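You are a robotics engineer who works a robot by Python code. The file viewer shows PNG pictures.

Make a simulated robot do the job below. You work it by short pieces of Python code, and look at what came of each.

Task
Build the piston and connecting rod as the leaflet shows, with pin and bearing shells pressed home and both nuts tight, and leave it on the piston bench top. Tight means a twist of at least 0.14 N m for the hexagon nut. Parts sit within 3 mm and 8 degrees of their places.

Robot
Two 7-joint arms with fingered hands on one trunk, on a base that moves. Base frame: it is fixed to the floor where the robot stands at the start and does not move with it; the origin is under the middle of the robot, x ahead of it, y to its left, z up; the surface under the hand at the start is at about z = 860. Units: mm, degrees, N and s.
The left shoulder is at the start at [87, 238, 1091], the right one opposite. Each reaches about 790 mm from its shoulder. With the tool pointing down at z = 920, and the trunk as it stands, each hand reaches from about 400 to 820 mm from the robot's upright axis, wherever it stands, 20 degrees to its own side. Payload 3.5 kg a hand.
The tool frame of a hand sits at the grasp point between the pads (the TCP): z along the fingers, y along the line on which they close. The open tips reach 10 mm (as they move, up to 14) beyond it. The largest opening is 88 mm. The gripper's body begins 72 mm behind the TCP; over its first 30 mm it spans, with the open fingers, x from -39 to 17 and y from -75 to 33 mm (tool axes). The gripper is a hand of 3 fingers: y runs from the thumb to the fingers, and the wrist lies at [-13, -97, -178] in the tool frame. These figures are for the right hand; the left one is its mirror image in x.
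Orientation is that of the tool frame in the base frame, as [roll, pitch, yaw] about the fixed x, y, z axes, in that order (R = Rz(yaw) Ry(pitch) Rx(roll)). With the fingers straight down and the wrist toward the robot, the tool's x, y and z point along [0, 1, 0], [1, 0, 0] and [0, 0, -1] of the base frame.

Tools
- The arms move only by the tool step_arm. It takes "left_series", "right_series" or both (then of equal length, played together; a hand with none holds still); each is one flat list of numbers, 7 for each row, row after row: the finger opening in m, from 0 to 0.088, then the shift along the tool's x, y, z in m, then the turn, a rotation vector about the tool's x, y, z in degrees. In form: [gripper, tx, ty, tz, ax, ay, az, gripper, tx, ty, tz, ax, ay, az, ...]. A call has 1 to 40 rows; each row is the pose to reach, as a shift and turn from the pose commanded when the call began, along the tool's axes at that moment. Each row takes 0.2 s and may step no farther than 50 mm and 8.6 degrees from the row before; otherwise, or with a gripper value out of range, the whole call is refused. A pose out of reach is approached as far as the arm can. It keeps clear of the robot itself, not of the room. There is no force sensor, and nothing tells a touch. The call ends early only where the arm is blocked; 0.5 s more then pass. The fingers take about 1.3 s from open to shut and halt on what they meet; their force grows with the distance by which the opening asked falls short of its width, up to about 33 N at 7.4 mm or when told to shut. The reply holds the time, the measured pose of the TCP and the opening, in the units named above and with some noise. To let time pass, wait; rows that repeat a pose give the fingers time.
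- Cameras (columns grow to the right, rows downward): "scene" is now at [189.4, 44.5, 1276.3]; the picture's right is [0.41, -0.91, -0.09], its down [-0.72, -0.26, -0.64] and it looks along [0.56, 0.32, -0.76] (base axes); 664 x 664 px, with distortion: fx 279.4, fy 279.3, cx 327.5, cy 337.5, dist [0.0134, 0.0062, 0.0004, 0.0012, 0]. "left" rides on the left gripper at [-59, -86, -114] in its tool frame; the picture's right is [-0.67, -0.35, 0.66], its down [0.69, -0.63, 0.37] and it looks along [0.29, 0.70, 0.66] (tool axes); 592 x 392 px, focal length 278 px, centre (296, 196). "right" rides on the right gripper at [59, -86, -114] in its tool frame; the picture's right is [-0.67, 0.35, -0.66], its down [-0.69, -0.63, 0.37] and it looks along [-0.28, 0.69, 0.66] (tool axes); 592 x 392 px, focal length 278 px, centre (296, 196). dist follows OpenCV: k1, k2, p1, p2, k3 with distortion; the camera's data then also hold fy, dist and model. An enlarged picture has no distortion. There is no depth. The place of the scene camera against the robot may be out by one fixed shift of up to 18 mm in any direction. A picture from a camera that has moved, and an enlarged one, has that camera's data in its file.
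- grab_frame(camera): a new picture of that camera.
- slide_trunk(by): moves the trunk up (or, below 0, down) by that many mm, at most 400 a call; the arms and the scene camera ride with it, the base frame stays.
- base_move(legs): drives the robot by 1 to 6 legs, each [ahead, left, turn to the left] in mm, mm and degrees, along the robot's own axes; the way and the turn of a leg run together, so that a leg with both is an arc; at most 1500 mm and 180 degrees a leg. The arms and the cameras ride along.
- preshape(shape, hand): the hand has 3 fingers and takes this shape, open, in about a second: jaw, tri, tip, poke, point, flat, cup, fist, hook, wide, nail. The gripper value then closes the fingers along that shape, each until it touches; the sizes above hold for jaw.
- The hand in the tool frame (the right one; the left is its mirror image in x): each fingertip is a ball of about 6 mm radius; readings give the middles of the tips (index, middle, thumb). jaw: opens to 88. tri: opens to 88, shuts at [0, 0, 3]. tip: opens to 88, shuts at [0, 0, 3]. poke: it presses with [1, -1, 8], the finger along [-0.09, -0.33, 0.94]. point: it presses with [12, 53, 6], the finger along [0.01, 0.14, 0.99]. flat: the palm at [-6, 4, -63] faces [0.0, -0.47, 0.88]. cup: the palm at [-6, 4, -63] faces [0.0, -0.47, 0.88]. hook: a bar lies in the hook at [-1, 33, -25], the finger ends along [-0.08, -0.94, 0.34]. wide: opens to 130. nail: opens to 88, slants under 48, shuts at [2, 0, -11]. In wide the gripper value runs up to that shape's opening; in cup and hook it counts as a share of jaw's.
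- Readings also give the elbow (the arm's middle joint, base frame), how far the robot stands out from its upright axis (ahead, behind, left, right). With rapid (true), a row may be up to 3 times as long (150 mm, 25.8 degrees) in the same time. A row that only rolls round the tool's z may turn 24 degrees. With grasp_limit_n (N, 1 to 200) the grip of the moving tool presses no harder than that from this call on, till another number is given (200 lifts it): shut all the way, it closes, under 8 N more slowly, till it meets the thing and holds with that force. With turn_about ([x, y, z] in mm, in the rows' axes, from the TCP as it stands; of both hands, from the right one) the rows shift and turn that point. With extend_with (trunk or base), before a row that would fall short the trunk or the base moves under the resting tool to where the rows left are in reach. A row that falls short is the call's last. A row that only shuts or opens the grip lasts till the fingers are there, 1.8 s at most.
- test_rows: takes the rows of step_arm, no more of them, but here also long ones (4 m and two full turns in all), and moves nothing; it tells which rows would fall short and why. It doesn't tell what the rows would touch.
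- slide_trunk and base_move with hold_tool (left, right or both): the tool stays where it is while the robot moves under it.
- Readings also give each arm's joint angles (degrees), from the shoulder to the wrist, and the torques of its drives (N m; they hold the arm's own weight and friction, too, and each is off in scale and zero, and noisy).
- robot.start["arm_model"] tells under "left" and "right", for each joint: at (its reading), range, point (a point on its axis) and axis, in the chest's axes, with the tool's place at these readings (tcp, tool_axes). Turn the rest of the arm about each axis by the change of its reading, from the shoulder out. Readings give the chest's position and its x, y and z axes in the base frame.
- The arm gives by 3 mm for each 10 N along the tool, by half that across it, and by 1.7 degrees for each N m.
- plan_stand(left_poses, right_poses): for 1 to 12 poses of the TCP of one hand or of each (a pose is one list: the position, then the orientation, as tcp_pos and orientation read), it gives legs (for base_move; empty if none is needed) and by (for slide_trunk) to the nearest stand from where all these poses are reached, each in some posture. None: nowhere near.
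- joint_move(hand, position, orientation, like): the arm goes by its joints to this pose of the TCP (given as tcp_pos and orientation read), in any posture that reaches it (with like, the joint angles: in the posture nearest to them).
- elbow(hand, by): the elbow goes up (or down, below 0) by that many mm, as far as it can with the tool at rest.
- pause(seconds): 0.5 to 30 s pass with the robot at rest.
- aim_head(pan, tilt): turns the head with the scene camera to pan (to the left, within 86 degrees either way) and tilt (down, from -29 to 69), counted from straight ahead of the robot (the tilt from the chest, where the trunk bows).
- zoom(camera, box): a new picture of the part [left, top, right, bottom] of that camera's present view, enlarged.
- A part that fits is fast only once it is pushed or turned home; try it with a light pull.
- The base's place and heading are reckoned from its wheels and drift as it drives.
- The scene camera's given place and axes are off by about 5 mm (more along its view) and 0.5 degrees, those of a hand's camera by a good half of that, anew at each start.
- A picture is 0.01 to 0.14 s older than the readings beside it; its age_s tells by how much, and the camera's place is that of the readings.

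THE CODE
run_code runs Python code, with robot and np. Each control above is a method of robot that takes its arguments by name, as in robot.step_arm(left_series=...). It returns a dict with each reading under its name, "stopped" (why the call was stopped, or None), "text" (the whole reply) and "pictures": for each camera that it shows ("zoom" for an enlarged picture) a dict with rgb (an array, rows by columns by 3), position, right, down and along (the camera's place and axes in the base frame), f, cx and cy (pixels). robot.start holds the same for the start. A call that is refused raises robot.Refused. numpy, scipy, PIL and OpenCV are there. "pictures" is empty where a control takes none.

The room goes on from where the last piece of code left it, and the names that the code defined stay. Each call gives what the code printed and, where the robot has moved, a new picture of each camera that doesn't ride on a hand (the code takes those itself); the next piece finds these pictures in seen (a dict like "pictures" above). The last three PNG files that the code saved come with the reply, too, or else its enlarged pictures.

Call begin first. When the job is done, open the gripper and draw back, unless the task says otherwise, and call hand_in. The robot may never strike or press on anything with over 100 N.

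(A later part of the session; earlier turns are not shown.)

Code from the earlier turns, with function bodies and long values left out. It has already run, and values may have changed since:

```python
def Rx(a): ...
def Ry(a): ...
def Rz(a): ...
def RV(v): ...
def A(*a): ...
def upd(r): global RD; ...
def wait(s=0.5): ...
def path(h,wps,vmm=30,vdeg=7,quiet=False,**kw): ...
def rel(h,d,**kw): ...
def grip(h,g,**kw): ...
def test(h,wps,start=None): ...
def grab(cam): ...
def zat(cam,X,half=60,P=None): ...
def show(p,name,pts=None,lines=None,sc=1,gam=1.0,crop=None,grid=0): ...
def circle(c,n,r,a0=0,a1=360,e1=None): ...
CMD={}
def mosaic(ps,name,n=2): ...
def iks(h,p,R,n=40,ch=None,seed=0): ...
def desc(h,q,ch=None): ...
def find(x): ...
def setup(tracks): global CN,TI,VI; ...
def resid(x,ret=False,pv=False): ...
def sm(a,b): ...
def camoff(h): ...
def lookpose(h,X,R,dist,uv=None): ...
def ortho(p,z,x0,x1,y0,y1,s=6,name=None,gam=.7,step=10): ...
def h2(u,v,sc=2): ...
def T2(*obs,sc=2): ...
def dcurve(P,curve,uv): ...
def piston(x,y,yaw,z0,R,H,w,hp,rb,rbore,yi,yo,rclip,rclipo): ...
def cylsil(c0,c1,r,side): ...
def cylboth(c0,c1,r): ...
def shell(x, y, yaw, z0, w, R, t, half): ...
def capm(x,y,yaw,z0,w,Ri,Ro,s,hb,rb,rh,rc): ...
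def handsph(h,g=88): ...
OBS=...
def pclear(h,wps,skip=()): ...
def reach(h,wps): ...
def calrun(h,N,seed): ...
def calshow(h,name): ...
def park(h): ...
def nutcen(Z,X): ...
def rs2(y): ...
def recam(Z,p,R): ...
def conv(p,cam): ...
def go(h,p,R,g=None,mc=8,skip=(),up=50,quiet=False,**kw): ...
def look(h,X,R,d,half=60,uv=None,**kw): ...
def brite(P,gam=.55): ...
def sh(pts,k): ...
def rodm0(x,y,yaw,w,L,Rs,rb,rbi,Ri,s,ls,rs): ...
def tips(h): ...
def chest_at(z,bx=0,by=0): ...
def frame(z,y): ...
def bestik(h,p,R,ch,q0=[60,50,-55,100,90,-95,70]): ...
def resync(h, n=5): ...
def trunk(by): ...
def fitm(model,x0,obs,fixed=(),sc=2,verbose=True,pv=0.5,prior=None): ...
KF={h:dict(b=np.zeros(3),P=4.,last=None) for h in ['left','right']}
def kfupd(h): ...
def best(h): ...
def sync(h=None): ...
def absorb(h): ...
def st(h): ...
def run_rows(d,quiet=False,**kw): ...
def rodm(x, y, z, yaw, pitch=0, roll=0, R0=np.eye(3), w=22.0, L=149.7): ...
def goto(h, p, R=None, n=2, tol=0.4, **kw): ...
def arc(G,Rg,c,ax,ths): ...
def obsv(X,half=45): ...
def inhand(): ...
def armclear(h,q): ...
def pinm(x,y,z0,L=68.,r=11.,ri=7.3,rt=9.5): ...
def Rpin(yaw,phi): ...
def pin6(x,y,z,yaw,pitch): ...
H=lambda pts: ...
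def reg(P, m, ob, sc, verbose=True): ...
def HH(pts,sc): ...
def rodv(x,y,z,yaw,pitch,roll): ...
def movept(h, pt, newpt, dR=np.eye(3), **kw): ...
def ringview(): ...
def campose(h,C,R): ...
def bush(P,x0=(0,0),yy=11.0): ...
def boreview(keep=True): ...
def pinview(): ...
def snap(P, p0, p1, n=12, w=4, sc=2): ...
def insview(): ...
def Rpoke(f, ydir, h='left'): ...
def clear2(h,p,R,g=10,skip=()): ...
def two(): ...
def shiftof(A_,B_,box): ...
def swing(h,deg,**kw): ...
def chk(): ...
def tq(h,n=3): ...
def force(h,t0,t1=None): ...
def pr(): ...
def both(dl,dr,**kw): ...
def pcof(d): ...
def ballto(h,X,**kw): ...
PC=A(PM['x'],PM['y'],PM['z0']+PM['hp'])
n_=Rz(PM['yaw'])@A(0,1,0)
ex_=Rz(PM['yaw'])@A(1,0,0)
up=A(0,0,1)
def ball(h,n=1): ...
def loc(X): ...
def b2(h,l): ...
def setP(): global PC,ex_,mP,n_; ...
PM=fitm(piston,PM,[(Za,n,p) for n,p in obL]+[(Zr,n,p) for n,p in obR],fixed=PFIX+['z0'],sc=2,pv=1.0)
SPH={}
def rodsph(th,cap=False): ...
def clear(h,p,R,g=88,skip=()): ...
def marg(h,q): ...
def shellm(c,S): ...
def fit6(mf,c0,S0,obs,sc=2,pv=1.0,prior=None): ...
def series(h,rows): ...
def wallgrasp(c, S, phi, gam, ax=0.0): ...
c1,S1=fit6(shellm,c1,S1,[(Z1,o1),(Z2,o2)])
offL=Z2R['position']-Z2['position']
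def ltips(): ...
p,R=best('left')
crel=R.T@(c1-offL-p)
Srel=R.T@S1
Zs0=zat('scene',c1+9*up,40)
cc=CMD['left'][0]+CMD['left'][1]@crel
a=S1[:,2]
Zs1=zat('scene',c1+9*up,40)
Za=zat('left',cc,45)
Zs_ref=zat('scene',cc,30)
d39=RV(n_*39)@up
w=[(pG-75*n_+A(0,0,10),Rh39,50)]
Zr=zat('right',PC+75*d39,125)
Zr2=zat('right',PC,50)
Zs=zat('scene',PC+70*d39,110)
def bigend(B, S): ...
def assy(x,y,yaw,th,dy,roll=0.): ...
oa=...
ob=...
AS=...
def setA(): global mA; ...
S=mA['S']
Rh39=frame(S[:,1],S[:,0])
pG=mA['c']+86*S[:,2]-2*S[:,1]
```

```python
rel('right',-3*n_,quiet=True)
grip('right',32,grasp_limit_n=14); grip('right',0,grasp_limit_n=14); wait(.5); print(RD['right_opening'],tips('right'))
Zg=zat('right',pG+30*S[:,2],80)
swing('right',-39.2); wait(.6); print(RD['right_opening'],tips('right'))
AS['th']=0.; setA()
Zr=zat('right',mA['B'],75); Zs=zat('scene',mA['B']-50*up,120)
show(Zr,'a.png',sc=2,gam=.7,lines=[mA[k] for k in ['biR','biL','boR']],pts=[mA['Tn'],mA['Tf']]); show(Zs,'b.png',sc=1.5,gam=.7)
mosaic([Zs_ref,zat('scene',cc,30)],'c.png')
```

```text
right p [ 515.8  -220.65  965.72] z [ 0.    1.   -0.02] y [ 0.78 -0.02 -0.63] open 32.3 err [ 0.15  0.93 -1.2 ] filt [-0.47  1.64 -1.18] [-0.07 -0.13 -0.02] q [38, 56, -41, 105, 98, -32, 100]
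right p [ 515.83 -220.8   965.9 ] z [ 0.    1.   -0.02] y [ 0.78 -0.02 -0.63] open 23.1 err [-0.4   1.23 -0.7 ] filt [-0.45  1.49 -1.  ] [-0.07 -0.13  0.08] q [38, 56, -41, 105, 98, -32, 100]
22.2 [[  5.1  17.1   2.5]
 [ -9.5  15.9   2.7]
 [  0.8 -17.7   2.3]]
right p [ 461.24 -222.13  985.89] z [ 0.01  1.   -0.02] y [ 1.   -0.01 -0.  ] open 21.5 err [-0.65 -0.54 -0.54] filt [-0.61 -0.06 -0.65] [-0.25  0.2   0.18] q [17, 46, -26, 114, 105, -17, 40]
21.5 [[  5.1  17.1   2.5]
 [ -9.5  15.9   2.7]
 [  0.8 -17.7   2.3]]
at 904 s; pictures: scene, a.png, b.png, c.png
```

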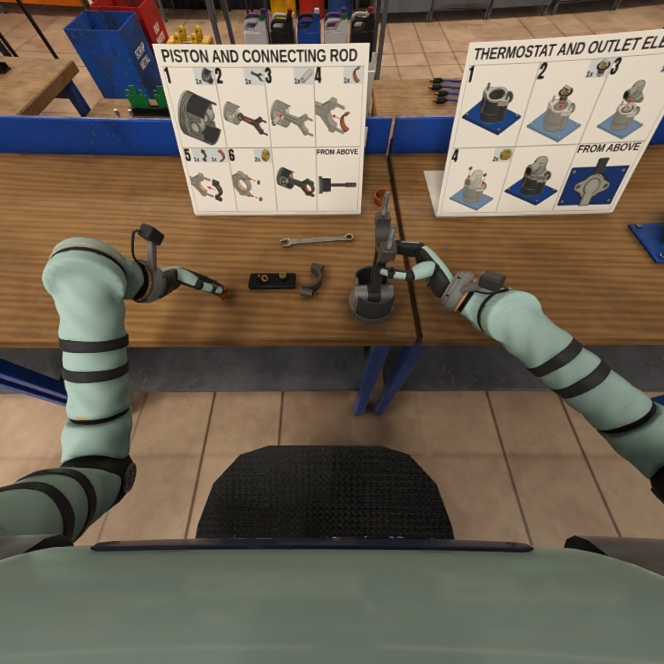

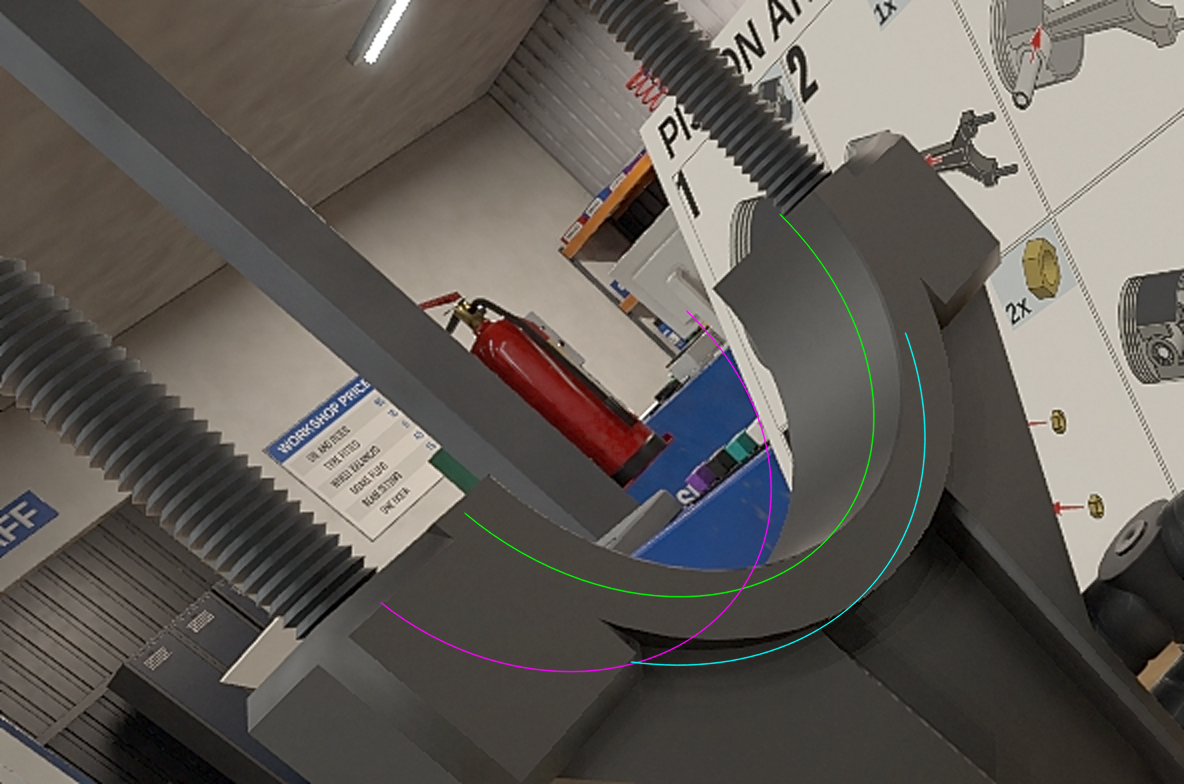

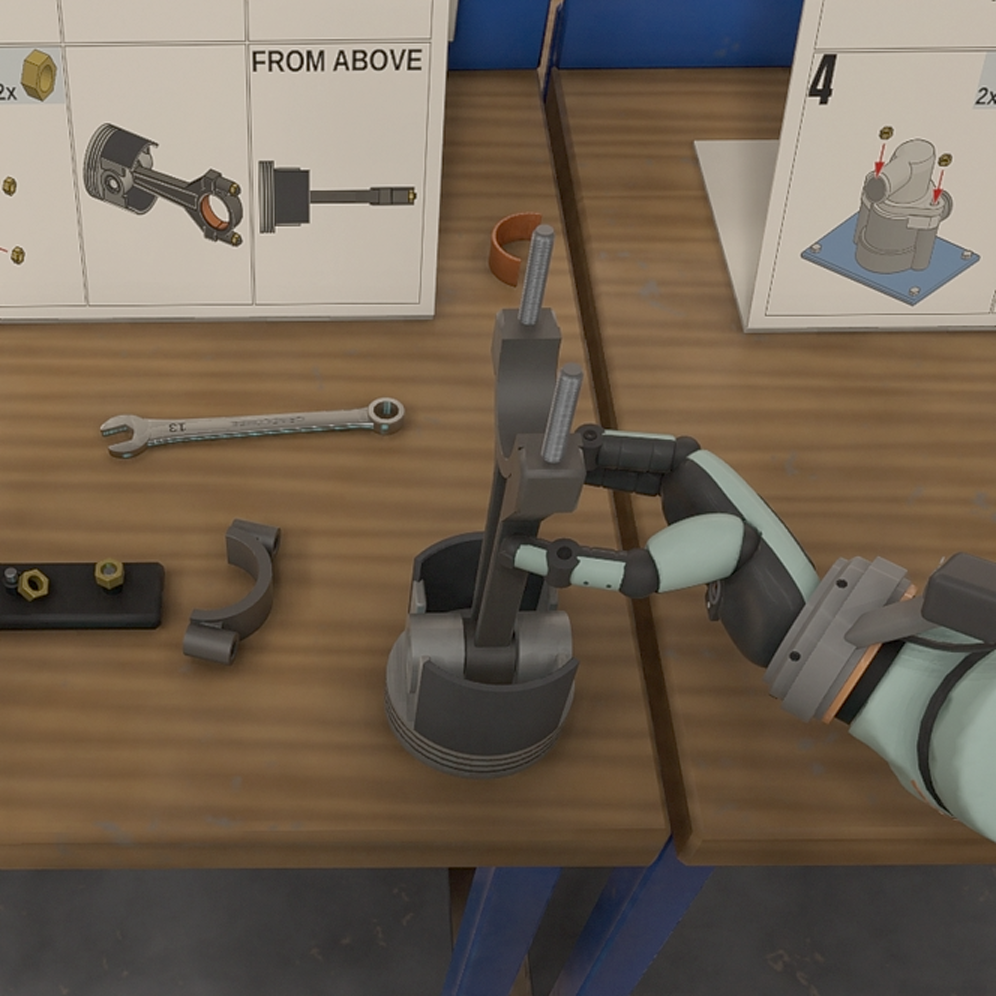

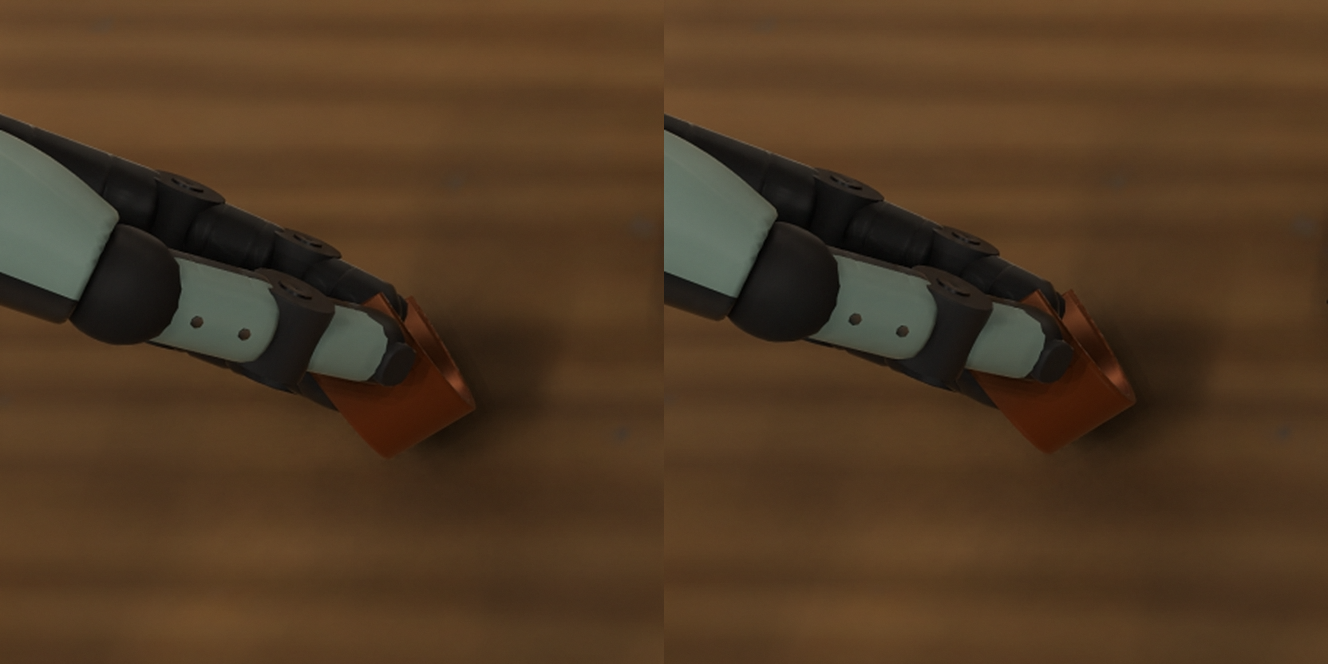

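```python
swing('right',-2.0); OBS.pop('sh1',None)
def Sseat(rho,S=None):
    S=mA['S'] if S is None else S
    return RV(S[:,1]*rho)@np.array([-S[:,2],-S[:,0],S[:,1]]).T
def shpose(c,S): R=S@Srel.T; return c-R@crel,R
B=mA['B']
pw,Rw=shpose(B+45*n_+A(0,0,45),Sseat(52))
w=[(CMD['left'][0]+A(0,0,60),None,None),(A(465,-20,1080),Rw,None),(pw,Rw,None)]
print(test('left',w)[:150],pclear('left',w))
path('left',w,vmm=18,vdeg=4); wait(.8); print(tips('left'))
cw=B+45*n_+A(0,0,45)
Zr=zat('right',cw,40); Zs=zat('scene',cw,40); Za=zat('left',B+10*up,60); Zb=zat('right',B+5*up,75)
show(Zr,'a.png',sc=2,gam=.7); show(Zs,'b.png',sc=1.5,gam=.7); show(Za,'c.png',sc=2,gam=.7)
```

```text
right p [ 458.44 -221.99  985.44] z [ 0.02  1.   -0.01] y [ 1.   -0.02  0.04] open 21.3 err [-0.13  0.21 -1.5 ] filt [-0.38  0.07 -1.05] [ 0.06 -0.15  0.1 ] q [15, 43, -24, 114, 108, -19, 34]
every row is in reach
left fingertips at the last pose, as now bent (base frame): [[455.0, 141.0, 1110.0], [449.0, 150.0, 1101.0], [444.0, 144.0, 1114 (37.3, 'table')
left p [ 444.81 -167.64 1111.68] z [-0.4  -0.72 -0.57] y [ 0.82 -0.01 -0.57] open 4.9 err [1.04 0.5  2.88] filt [0.7  0.48 2.66] [0.16 0.22 0.4 ] q [65, 18, -19, 106, 112, -131, 145]
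[[-5.7  4.9  1.9]
 [ 8.9  6.9  2. ]
 [-0.4 -5.8  1.1]]
at 910 s; pictures: scene, a.png, b.png, c.png
```

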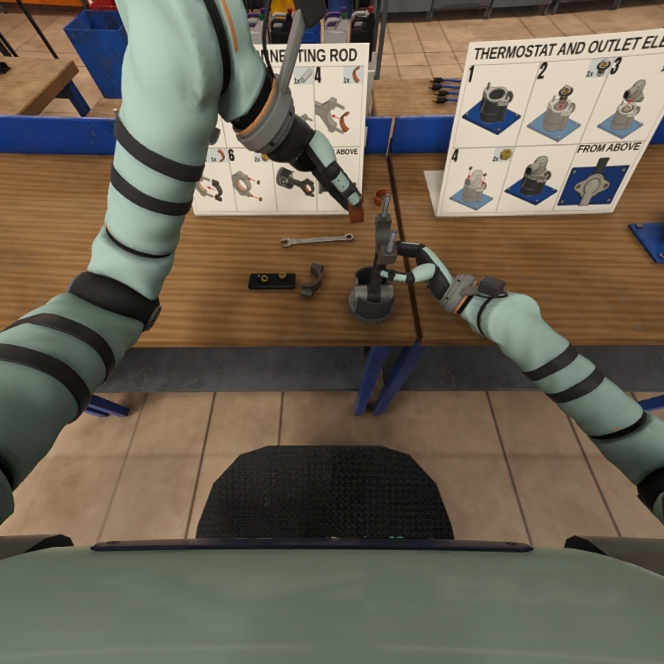

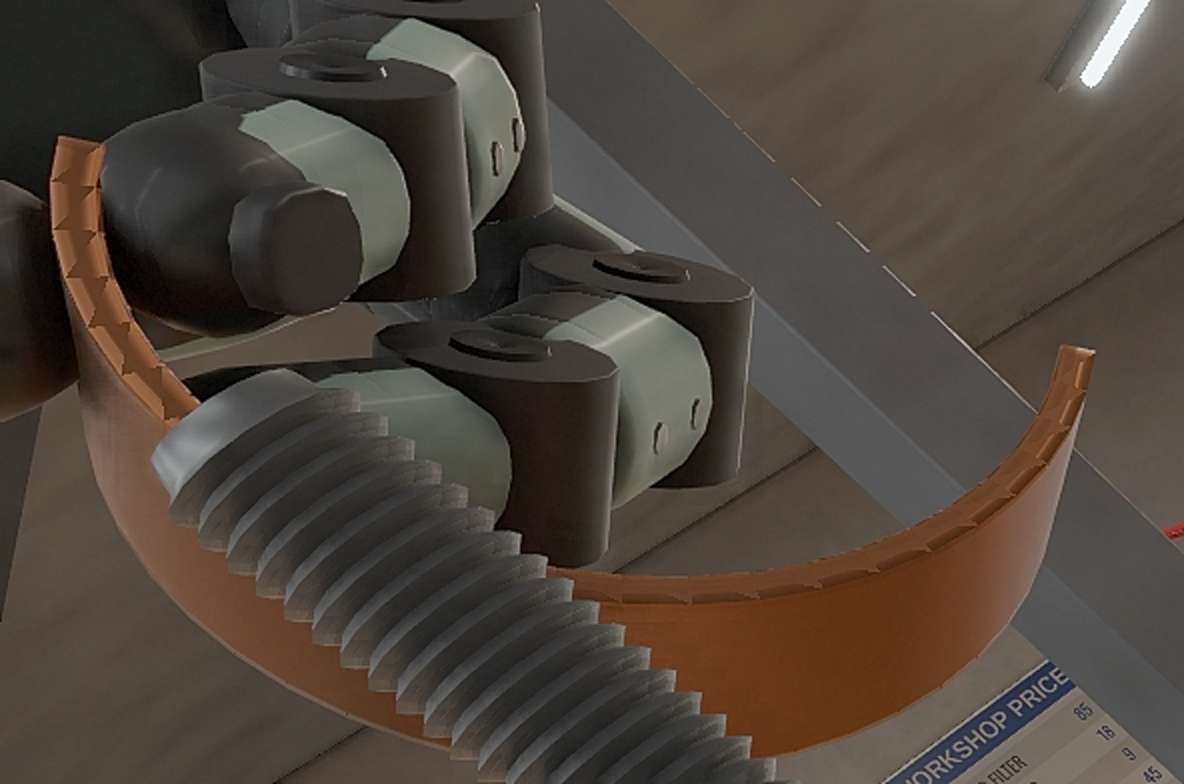

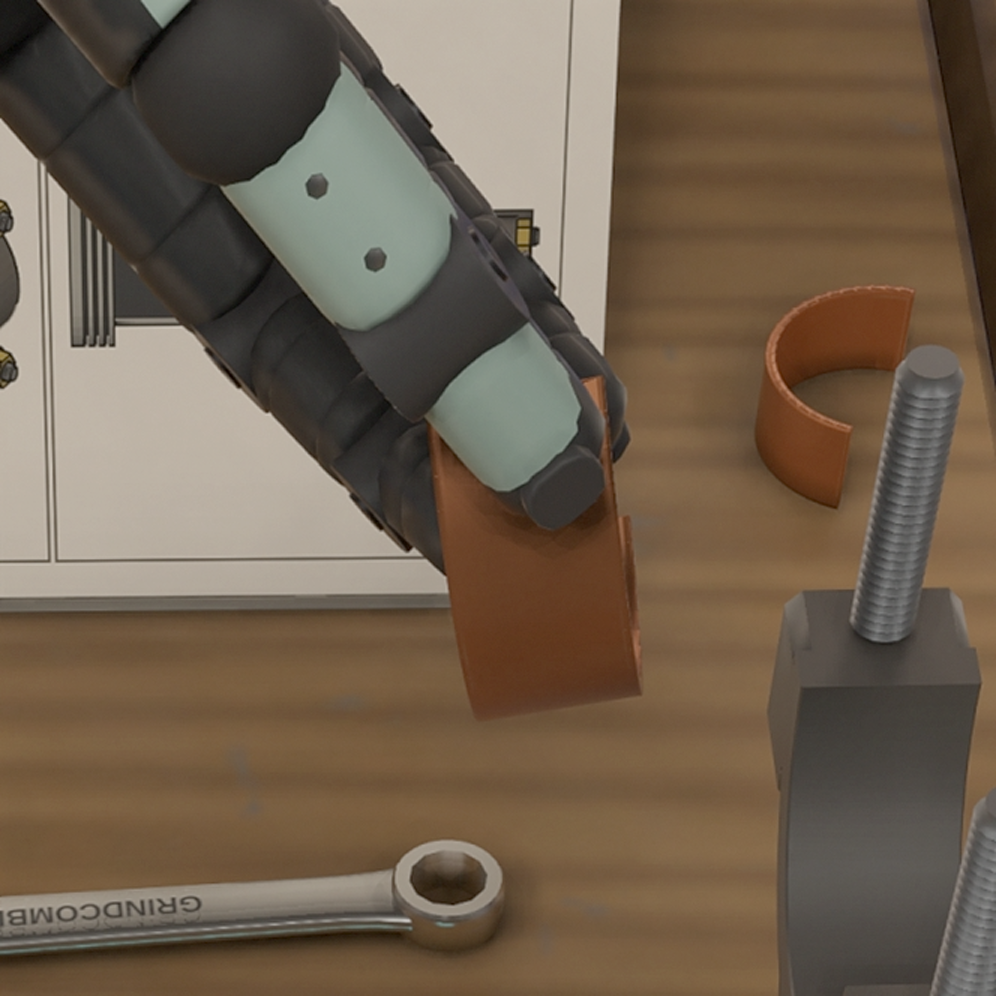

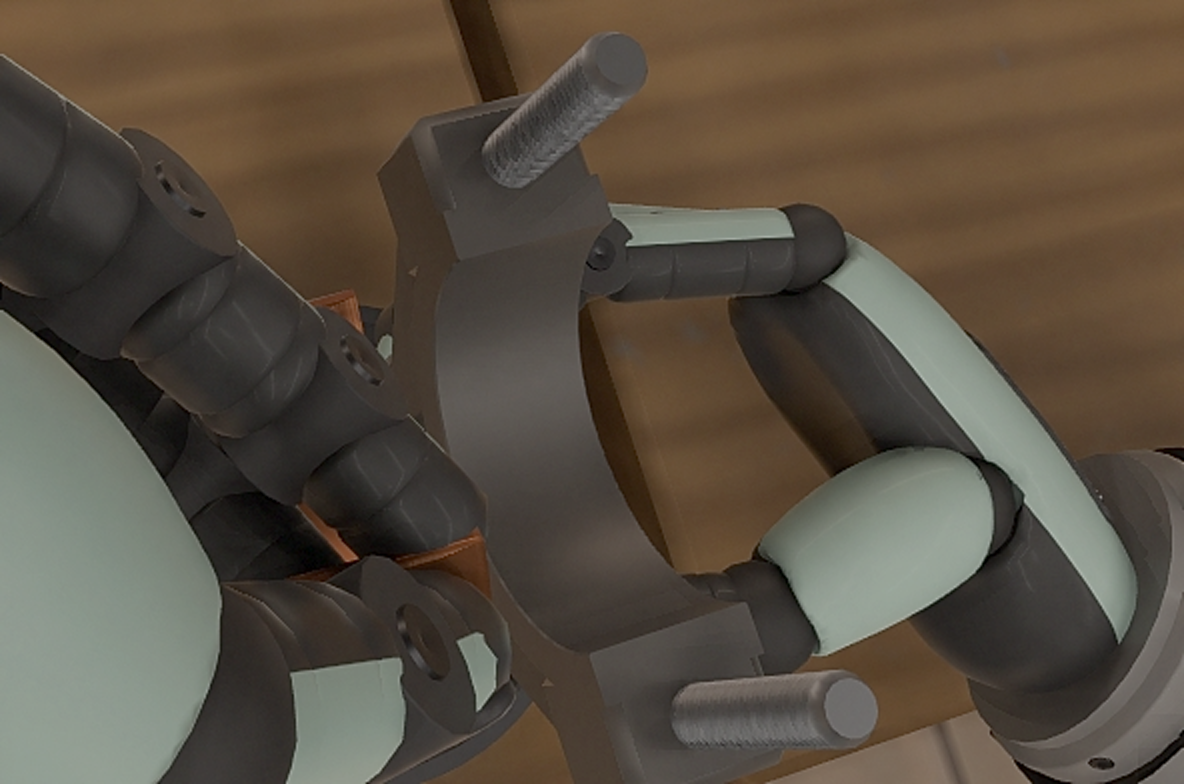

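```python
oaB=[('cfL',[(458,262)]),('cfR',[(613,220)]),('cnL',[(589,657)]),('cnR',[(747,602)]),('Tf',[(620,62)]),('Tn',[(851,708)]),('biR',[(580,320),(600,440),(660,550)]),('biL',[(438,340),(450,450),(540,630)])]
B1,SB1=fit6(bigend,mA['B'],mA['S'],[(Za,oaB)]); print(B1,SB1)
orS=[('bo1',[(56,136)]),('bi1',[(105,143)]),('bi0',[(1060,345)]),('bo0',[(1096,351)]),('bo',[(55,240),(110,365),(650,603),(800,596),(950,545),(1060,445)]),('bi',[(120,290),(640,575),(850,552),(1000,460)]),('to',[(125,540),(250,660),(400,738),(830,742),(950,680),(1030,590)])]
oaS=[('bo0',[(355,290)]),('bi1',[(478,530)])]
c3,S3=fit6(shellm,cw,Sseat(52),[(Zr,orS)]); print(c3,S3)
c3,S3=fit6(shellm,cw,Sseat(52),[(Zr,orS),(Za,oaS)]); print(c3,S3)
m=shellm(c3,S3); mb=bigend(B1,SB1)
show(Zb,'a.png',sc=2,gam=.7,lines=[mb[k] for k in ['biR','biL']],pts=[mb['Tn'],mb['Tf']]); show(Zs,'b.png',sc=1.5,gam=.7,lines=[m[k] for k in ['to','bo']]+[mb[k] for k in ['biR','biL']],pts=[mb['Tf']])
```

```text
x=-3.48(0.07), y=-5.00(0.18), z=-1.83(0.37), a=0.92(0.14), b=-0.34(0.21), c=1.10(0.14)
rms [('cfL', 0.1), ('cfR', 0.2), ('cnL', 0.24), ('cnR', 0.07), ('Tf', 0.06), ('Tn', 0.08), ('biR', 0.13), ('biL', 0.29)] views []
[ 457.58 -218.52 1046.59] [[ 1.   -0.02 -0.01]
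 [ 0.02  1.    0.  ]
 [ 0.01 -0.    1.  ]]
x=1.80(0.12), y=-3.14(0.25), z=1.31(0.08), a=8.86(0.30), b=5.49(0.29), c=0.80(0.29)
rms [('bo1', 0.08), ('bi1', 0.12), ('bi0', 0.14), ('bo0', 0.08), ('bo', 0.14), ('bi', 0.18), ('to', 0.12)] views []
[ 463.04 -171.67 1094.73] [[-0.8  -0.6   0.02]
 [-0.1   0.17  0.98]
 [-0.59  0.78 -0.2 ]]
x=1.66(0.72), y=-2.12(0.82), z=0.74(0.92), a=9.19(0.20), b=5.41(0.28), c=1.05(0.22)
rms [('bo1', 0.1), ('bi1', 0.12), ('bi0', 0.13), ('bo0', 0.09), ('bo', 0.15), ('bi', 0.18), ('to', 0.12), ('bo0', 0.07), ('bi1', 0.09)] views [[-0.2, 1.0, -0.6], [0.2, -1.0, 0.6]]
[ 462.9  -170.65 1094.16] [[-0.8  -0.6   0.03]
 [-0.1   0.18  0.98]
 [-0.59  0.78 -0.2 ]]
at 910 s; pictures: a.png, b.png
```

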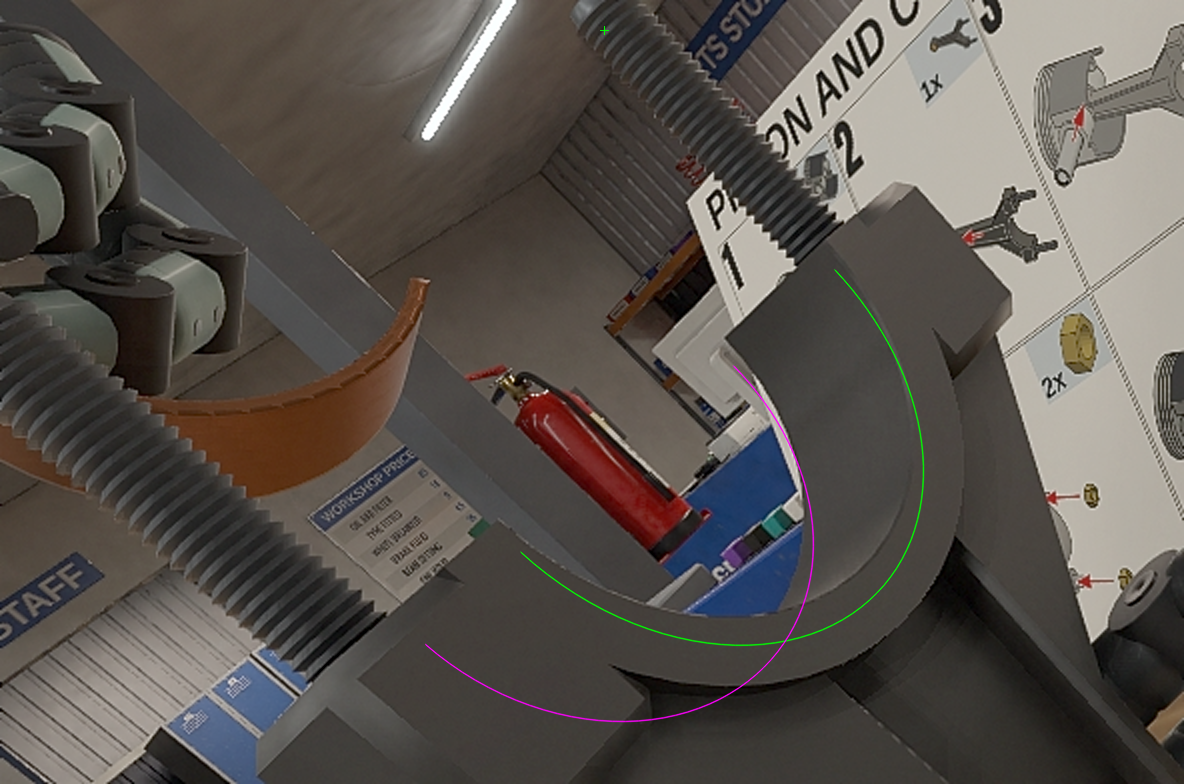

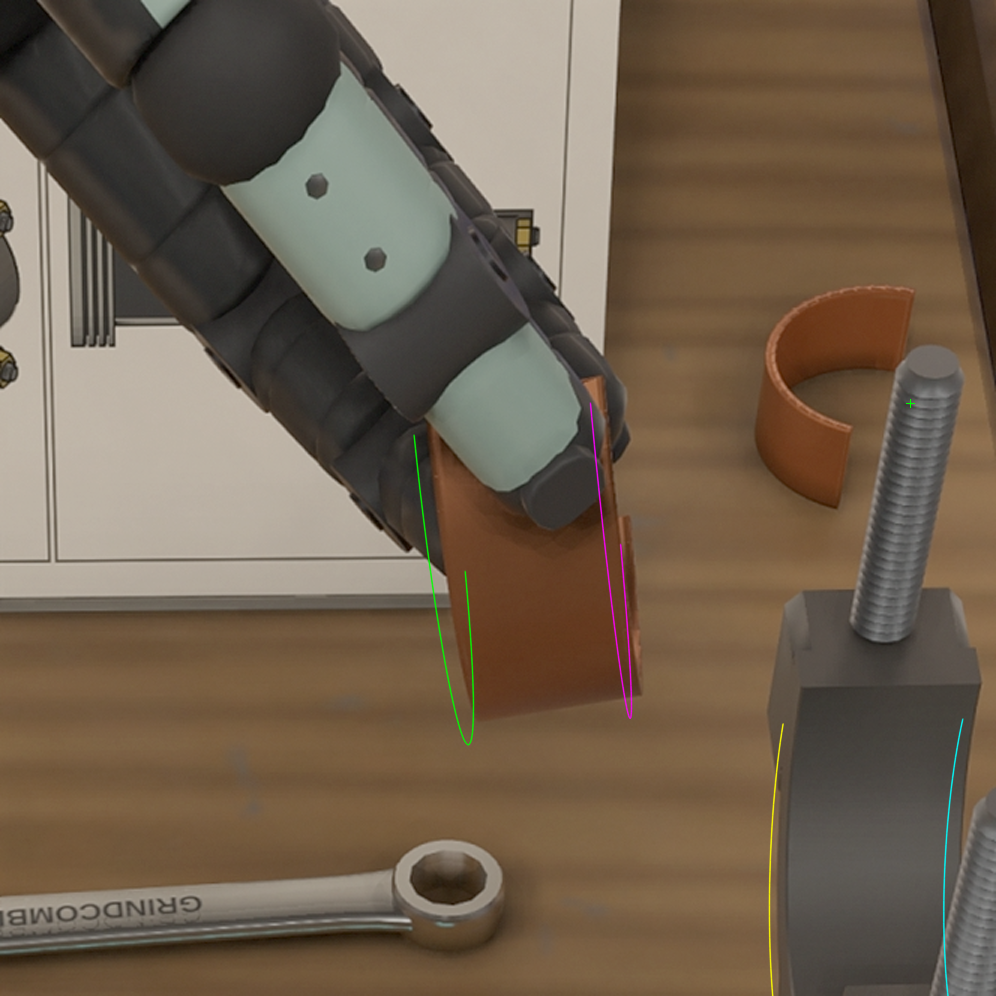

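```python
print(Zb['along'],Zr['along'],Zb['position'],Zr['position'])
obB=[('cnR',[(498,520)]),('cfR',[(824,244)]),('cfL',[(726,337)]),('biR',[(600,593),(740,617),(850,578),(905,500),(905,380),(860,290)]),('biL',[(775,410),(803,520),(790,590)]),('boR',[(720,686),(850,655),(940,565),(963,450)])]
B2,SB2=fit6(bigend,B1,SB1,[(Za,oaB),(Zb,obB)],pv=1.5); print(B2,SB2)
mb=bigend(B2,SB2); ZbR=reg(Zb,mb,obB,2); ZaR=reg(Za,mb,oaB,2)
REFR={k:ZbR[k] for k in ['position','right','down','along']}
def fixR(P): Q=dict(P); Q.update(REFR); return Q
c3,S3=fit6(shellm,c3,S3,[(fixR(Zr),orS),(ZaR,oaS)],pv=.4); print(c3,(c3-B2)@SB2)
offL=ZaR['position']-Za['position']
p,R=best('left'); crel=R.T@(c3-p-offL); Srel=R.T@S3
def ltips():
    p,R=best('left'); X=tips('left')-crel; X=X@Srel
    return np.c_[np.hypot(X[:,0],X[:,1]),np.degrees(np.arctan2(X[:,1],X[:,0])),X[:,2]]
print(ltips(),offL)
def shgo(l,rho,**kw):
    p,R=shpose(B2+SB2@A(*l),Sseat(rho,SB2)); return (p-offL-KF['left']['b'],R,None)
w=[shgo((2,25,22),50),shgo((2,0,16),50)]; print(test('left',w)[:100],pclear('left',w))
```

```text
[ 0.71  0.65 -0.27] [ 0.71  0.65 -0.27] [ 367.4  -340.2  1044.57] [ 367.4  -340.2  1044.57]
x=0.03(1.07), y=-0.69(1.10), z=1.46(1.16), a=-0.04(0.13), b=0.29(0.14), c=-0.32(0.12)
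rms [('cfL', 0.14), ('cfR', 0.28), ('cnL', 0.23), ('cnR', 0.04), ('Tf', 0.14), ('Tn', 0.09), ('biR', 0.18), ('biL', 0.25), ('cnR', 0.05), ('cfR', 0.14), ('cfL', 0.41), ('biR', 0.23), ('biL', 0.09), ('boR', 0.18)] views [[0.1, -0.7, 1.3], [-0.1, 0.7, -1.3]]
[ 457.61 -219.21 1048.05] [[ 1.   -0.01 -0.  ]
 [ 0.01  1.    0.01]
 [ 0.   -0.01  1.  ]]
reg right [-0.12  0.66 -1.32] 0.21
reg left [ 0.06 -0.79  1.21] 0.19
x=0.03(0.30), y=-0.33(0.33), z=-0.75(0.39), a=-0.09(0.18), b=0.01(0.28), c=-0.15(0.20)
rms [('bo1', 0.08), ('bi1', 0.14), ('bi0', 0.14), ('bo0', 0.06), ('bo', 0.14), ('bi', 0.18), ('to', 0.12), ('bo0', 0.09), ('bi1', 0.09)] views [[-0.0, 0.0, 0.0], [0.0, -0.0, -0.0]]
[ 462.93 -170.98 1093.4 ] [ 5.82 47.93 45.62]
[[21.63 92.72 -6.95]
 [19.65 68.46  4.81]
 [31.81 80.99 -3.63]] [ 0.06 -0.79  1.21]
every row is in reach
left fingertips at the last pose, as now bent (base frame): [[461.0, 89.0, 107 (-2.9, 'rod')
at 910 s; pictures: scene
```

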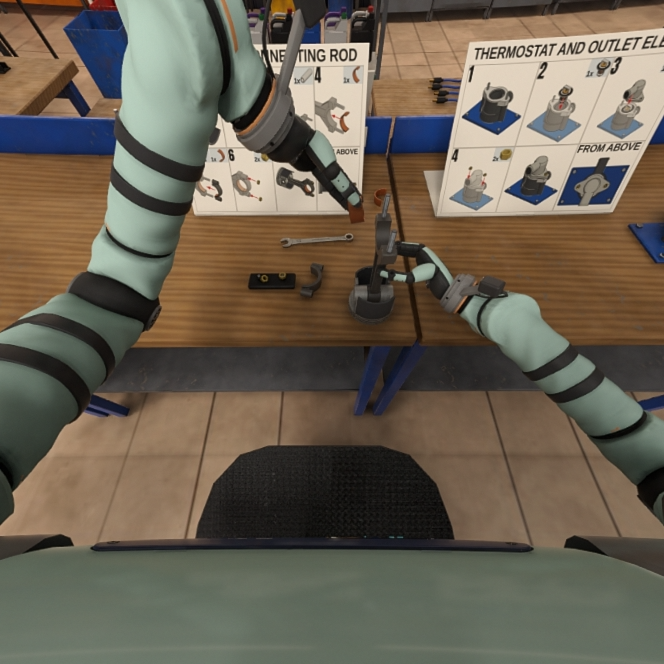

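```python
def besph(B,S,cap=False):
    t,n,d=S.T; o=[]
    for l in range(30,120,10): o.append((*(B+(l-150)*d),15))
    for a in range(-90,91,15):
        for y in (-7,0,7): o.append((*(B+28.5*(-np.cos(np.radians(a))*d+np.sin(np.radians(a))*t)+y*n),4))
    for s in (-1,1):
        for l in (-12,): o.append((*(B+s*36*t+l*d),13))
        for l in np.arange(2,33,3): o.append((*(B+s*36*t+l*d),4))
    return np.array(o)
SPH['rod']=besph(B2,SB2)
w=[shgo((2,25,22),58),shgo((1.5,0,14),58)]; print(test('left',w)[:100],pclear('left',w),clear('left',*shgo((0,0,0),58)[:2],2))
path('left',w,vmm=8,vdeg=3); wait(.8); print(ltips())
Zr=fixR(zat('right',B2+5*up,48)); Zs=zat('scene',B2+10*up,50); Za=zat('left',B2+10*up,55)
p,R=best('left'); m=shellm(p+offL+R@crel,R@Srel)
show(Zr,'a.png',sc=2,gam=.7,lines=[m[k] for k in ['bo','bi','to']]+[mb['biR']]); show(Zs,'b.png',sc=1.5,gam=.7); show(Za,'c.png',sc=2,gam=.7)
```

```text
every row is in reach
left fingertips at the last pose, as now bent (base frame): [[462.0, 90.0, 107 (3.8, 'rod') (1.5, 'rod')
left p [ 442.93 -219.9  1081.41] z [-0.44 -0.61 -0.66] y [ 0.77  0.13 -0.63] open 4.9 err [0.85 1.07 1.96] filt [0.85 0.83 2.18] [-0.2  -0.1   0.02] q [75, 16, -33, 94, 112, -129, 151]
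[[21.63 92.72 -6.95]
 [19.65 68.46  4.81]
 [30.83 81.25 -2.64]]
at 914 s; pictures: scene, a.png, b.png, c.png
```

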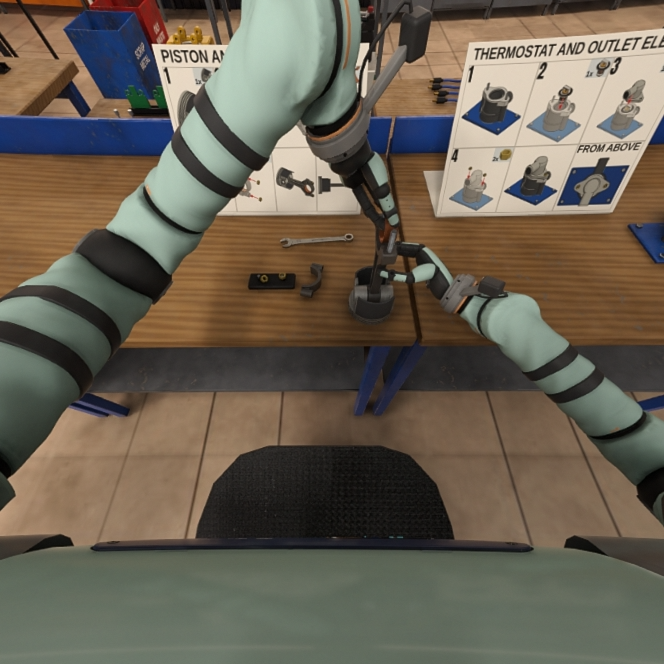

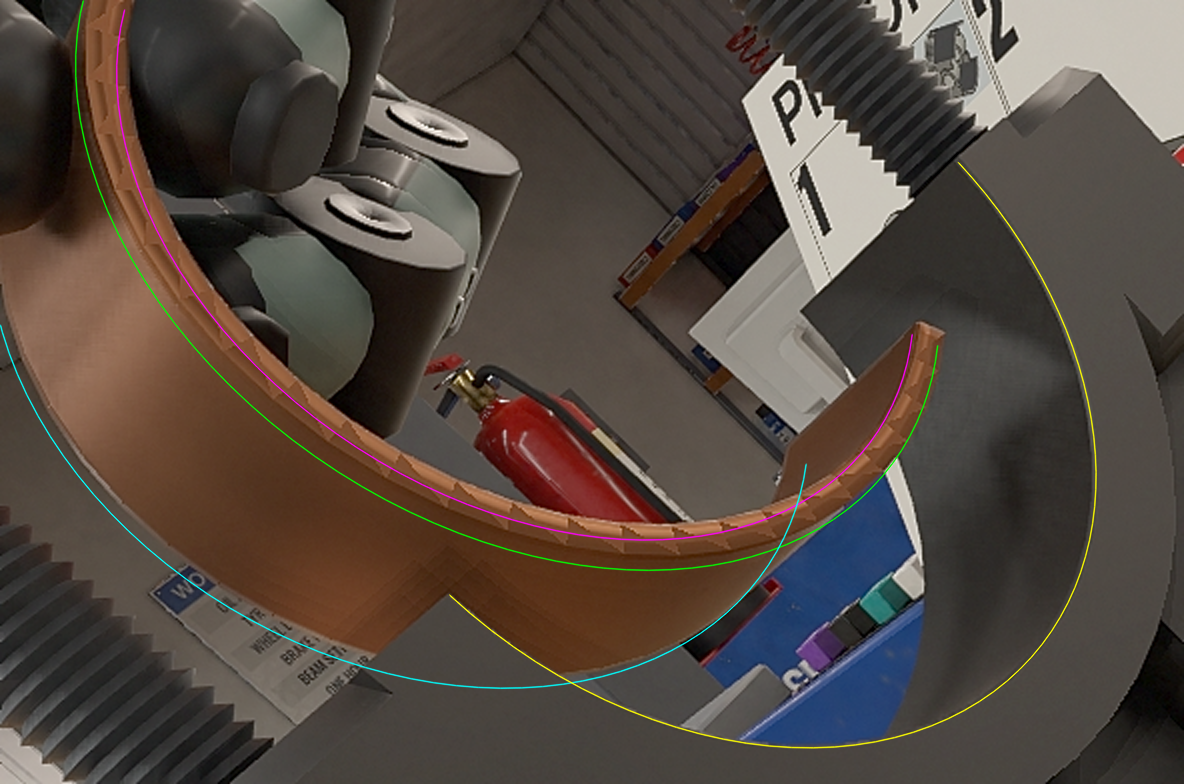

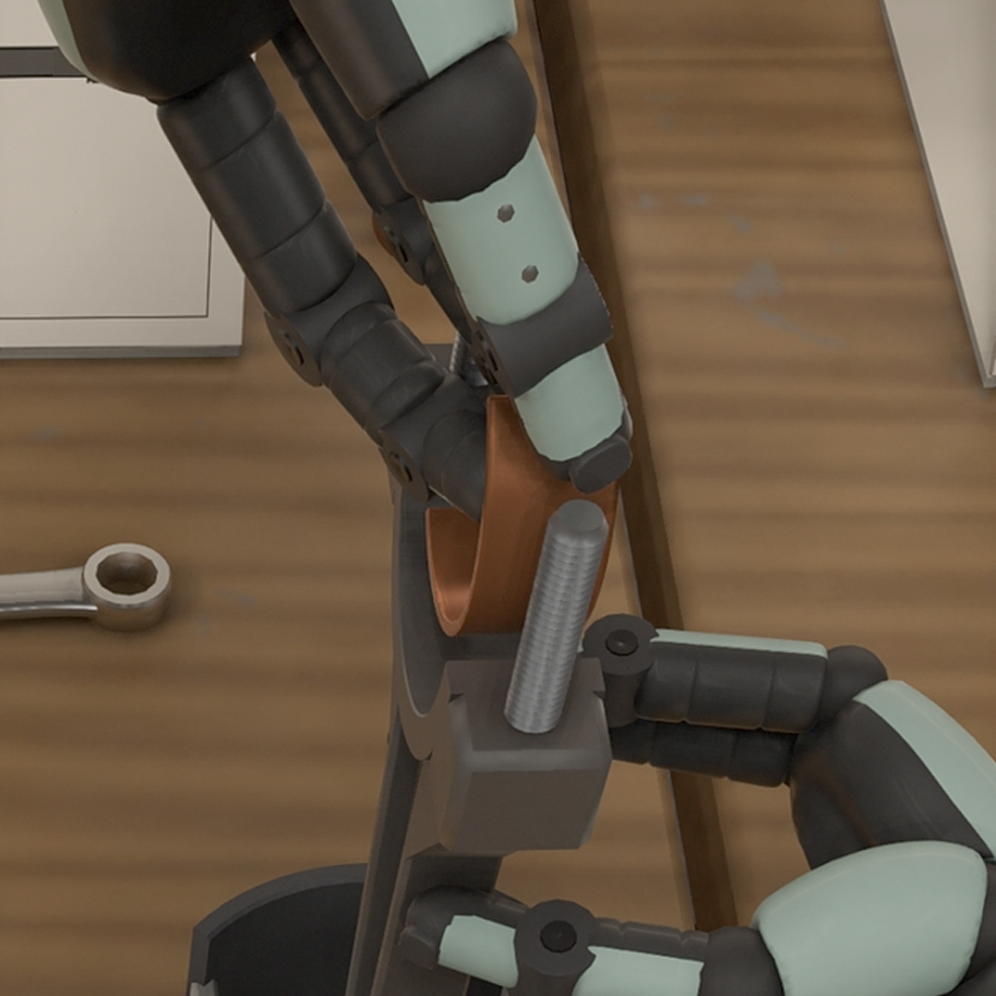

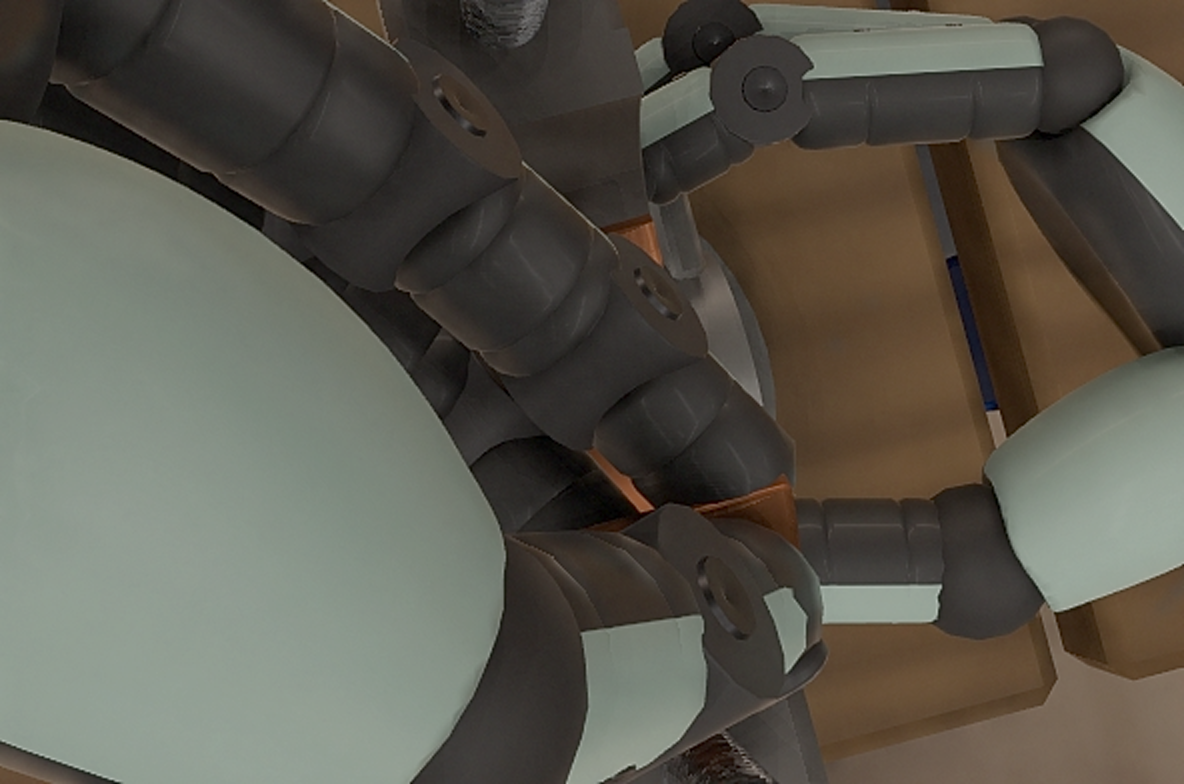

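```python
orS=[('bi0',[(920,322)]),('bo0',[(945,334)]),('ti0',[(787,455)]),('bo',[(85,60),(120,220),(250,385),(450,510),(650,555),(830,510),(915,425)]),('bi',[(130,90),(180,245),(320,400),(560,510),(720,520),(850,460)]),('to',[(0,290),(60,425),(180,555),(330,640),(620,668),(730,610)])]
k=2/1.5; sk=lambda o:[(n,[(u*k,v*k) for u,v in p]) for n,p in o]
osB=sk([('cnL',[(444,660)]),('cnR',[(598,658)]),('Tn',[(580,520)]),('biL',[(393,600),(403,690)]),('Fn',[(532,716)])])
ZsR=reg(Zs,mb,osB,2); REFS={k_:ZsR[k_] for k_ in ['position','right','down','along']}
def fixS(P): Q=dict(P); Q.update(REFS); return Q
osS=sk([('to1',[(487,398)]),('to0',[(425,510)]),('to',[(481,520),(470,600),(437,605)]),('bo',[(612,540),(598,600)])])
def relpose(c,S):
    l=(c-B2)@SB2; Sl=SB2.T@S; rho=np.degrees(np.arctan2(-Sl[0,0],-Sl[2,0])); print('offset',l,'rho %.1f'%rho,'axis tilt (x,z) deg',np.degrees(Sl[[0,2],2])); return l,rho
p,R=best('left')
c3,S3=fit6(shellm,p+offL+R@crel,R@Srel,[(Zr,orS)]); relpose(c3,S3)
c3,S3=fit6(shellm,c3,S3,[(Zr,orS),(ZsR,osS)],pv=.3); relpose(c3,S3)
crel=R.T@(c3-p-offL); Srel=R.T@S3
path('left',[shgo((1.2,0,7),58),shgo((1.0,0,2.2),58)],vmm=3,vdeg=2); wait(.8); print(ltips())
Zr=fixR(zat('right',B2,48)); Zs=fixS(zat('scene',B2+10*up,50))
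p,R=best('left'); m=shellm(p+offL+R@crel,R@Srel)
show(Zr,'a.png',sc=2,gam=.7,lines=[m[k_] for k_ in ['bo','bi']]+[mb['biR']]); show(Zs,'b.png',sc=1.5,gam=.7,lines=[m['to'],mb['biL']])
```

```text
reg scene [-0.71  0.93 -2.89] 0.39
x=0.68(0.22), y=-0.09(0.40), z=0.06(0.06), a=0.66(0.26), b=1.15(0.30), c=0.43(0.40)
rms [('bi0', 0.14), ('bo0', 0.1), ('ti0', 0.26), ('bo', 0.16), ('bi', 0.15), ('to', 0.16)] views []
offset [ 2.21  0.22 13.73] rho 58.3 axis tilt (x,z) deg [-0.65 -1.38]
x=-0.07(0.28), y=-0.19(0.27), z=0.10(0.26), a=-0.15(0.15), b=0.21(0.24), c=-0.83(0.20)
rms [('bi0', 0.09), ('bo0', 0.1), ('ti0', 0.35), ('bo', 0.18), ('bi', 0.14), ('to', 0.18), ('to1', 0.09), ('to0', 0.14), ('to', 0.23), ('bo', 0.25)] views [[-0.0, -0.3, 0.1], [0.0, 0.3, -0.1]]
offset [ 2.14  0.03 13.83] rho 57.5 axis tilt (x,z) deg [-0.9  -1.37]
left p [ 442.32 -220.56 1070.11] z [-0.45 -0.58 -0.67] y [ 0.76  0.14 -0.63] open 5.6 err [1.68 0.11 2.69] filt [1.22 0.51 2.4 ] [ 0.12 -0.07  0.17] q [75, 16, -34, 94, 113, -130, 150]
[[21.74 91.11 -6.86]
 [20.05 67.85  5.12]
 [31.41 78.71 -2.98]]
at 916 s; pictures: scene, a.png, b.png
```

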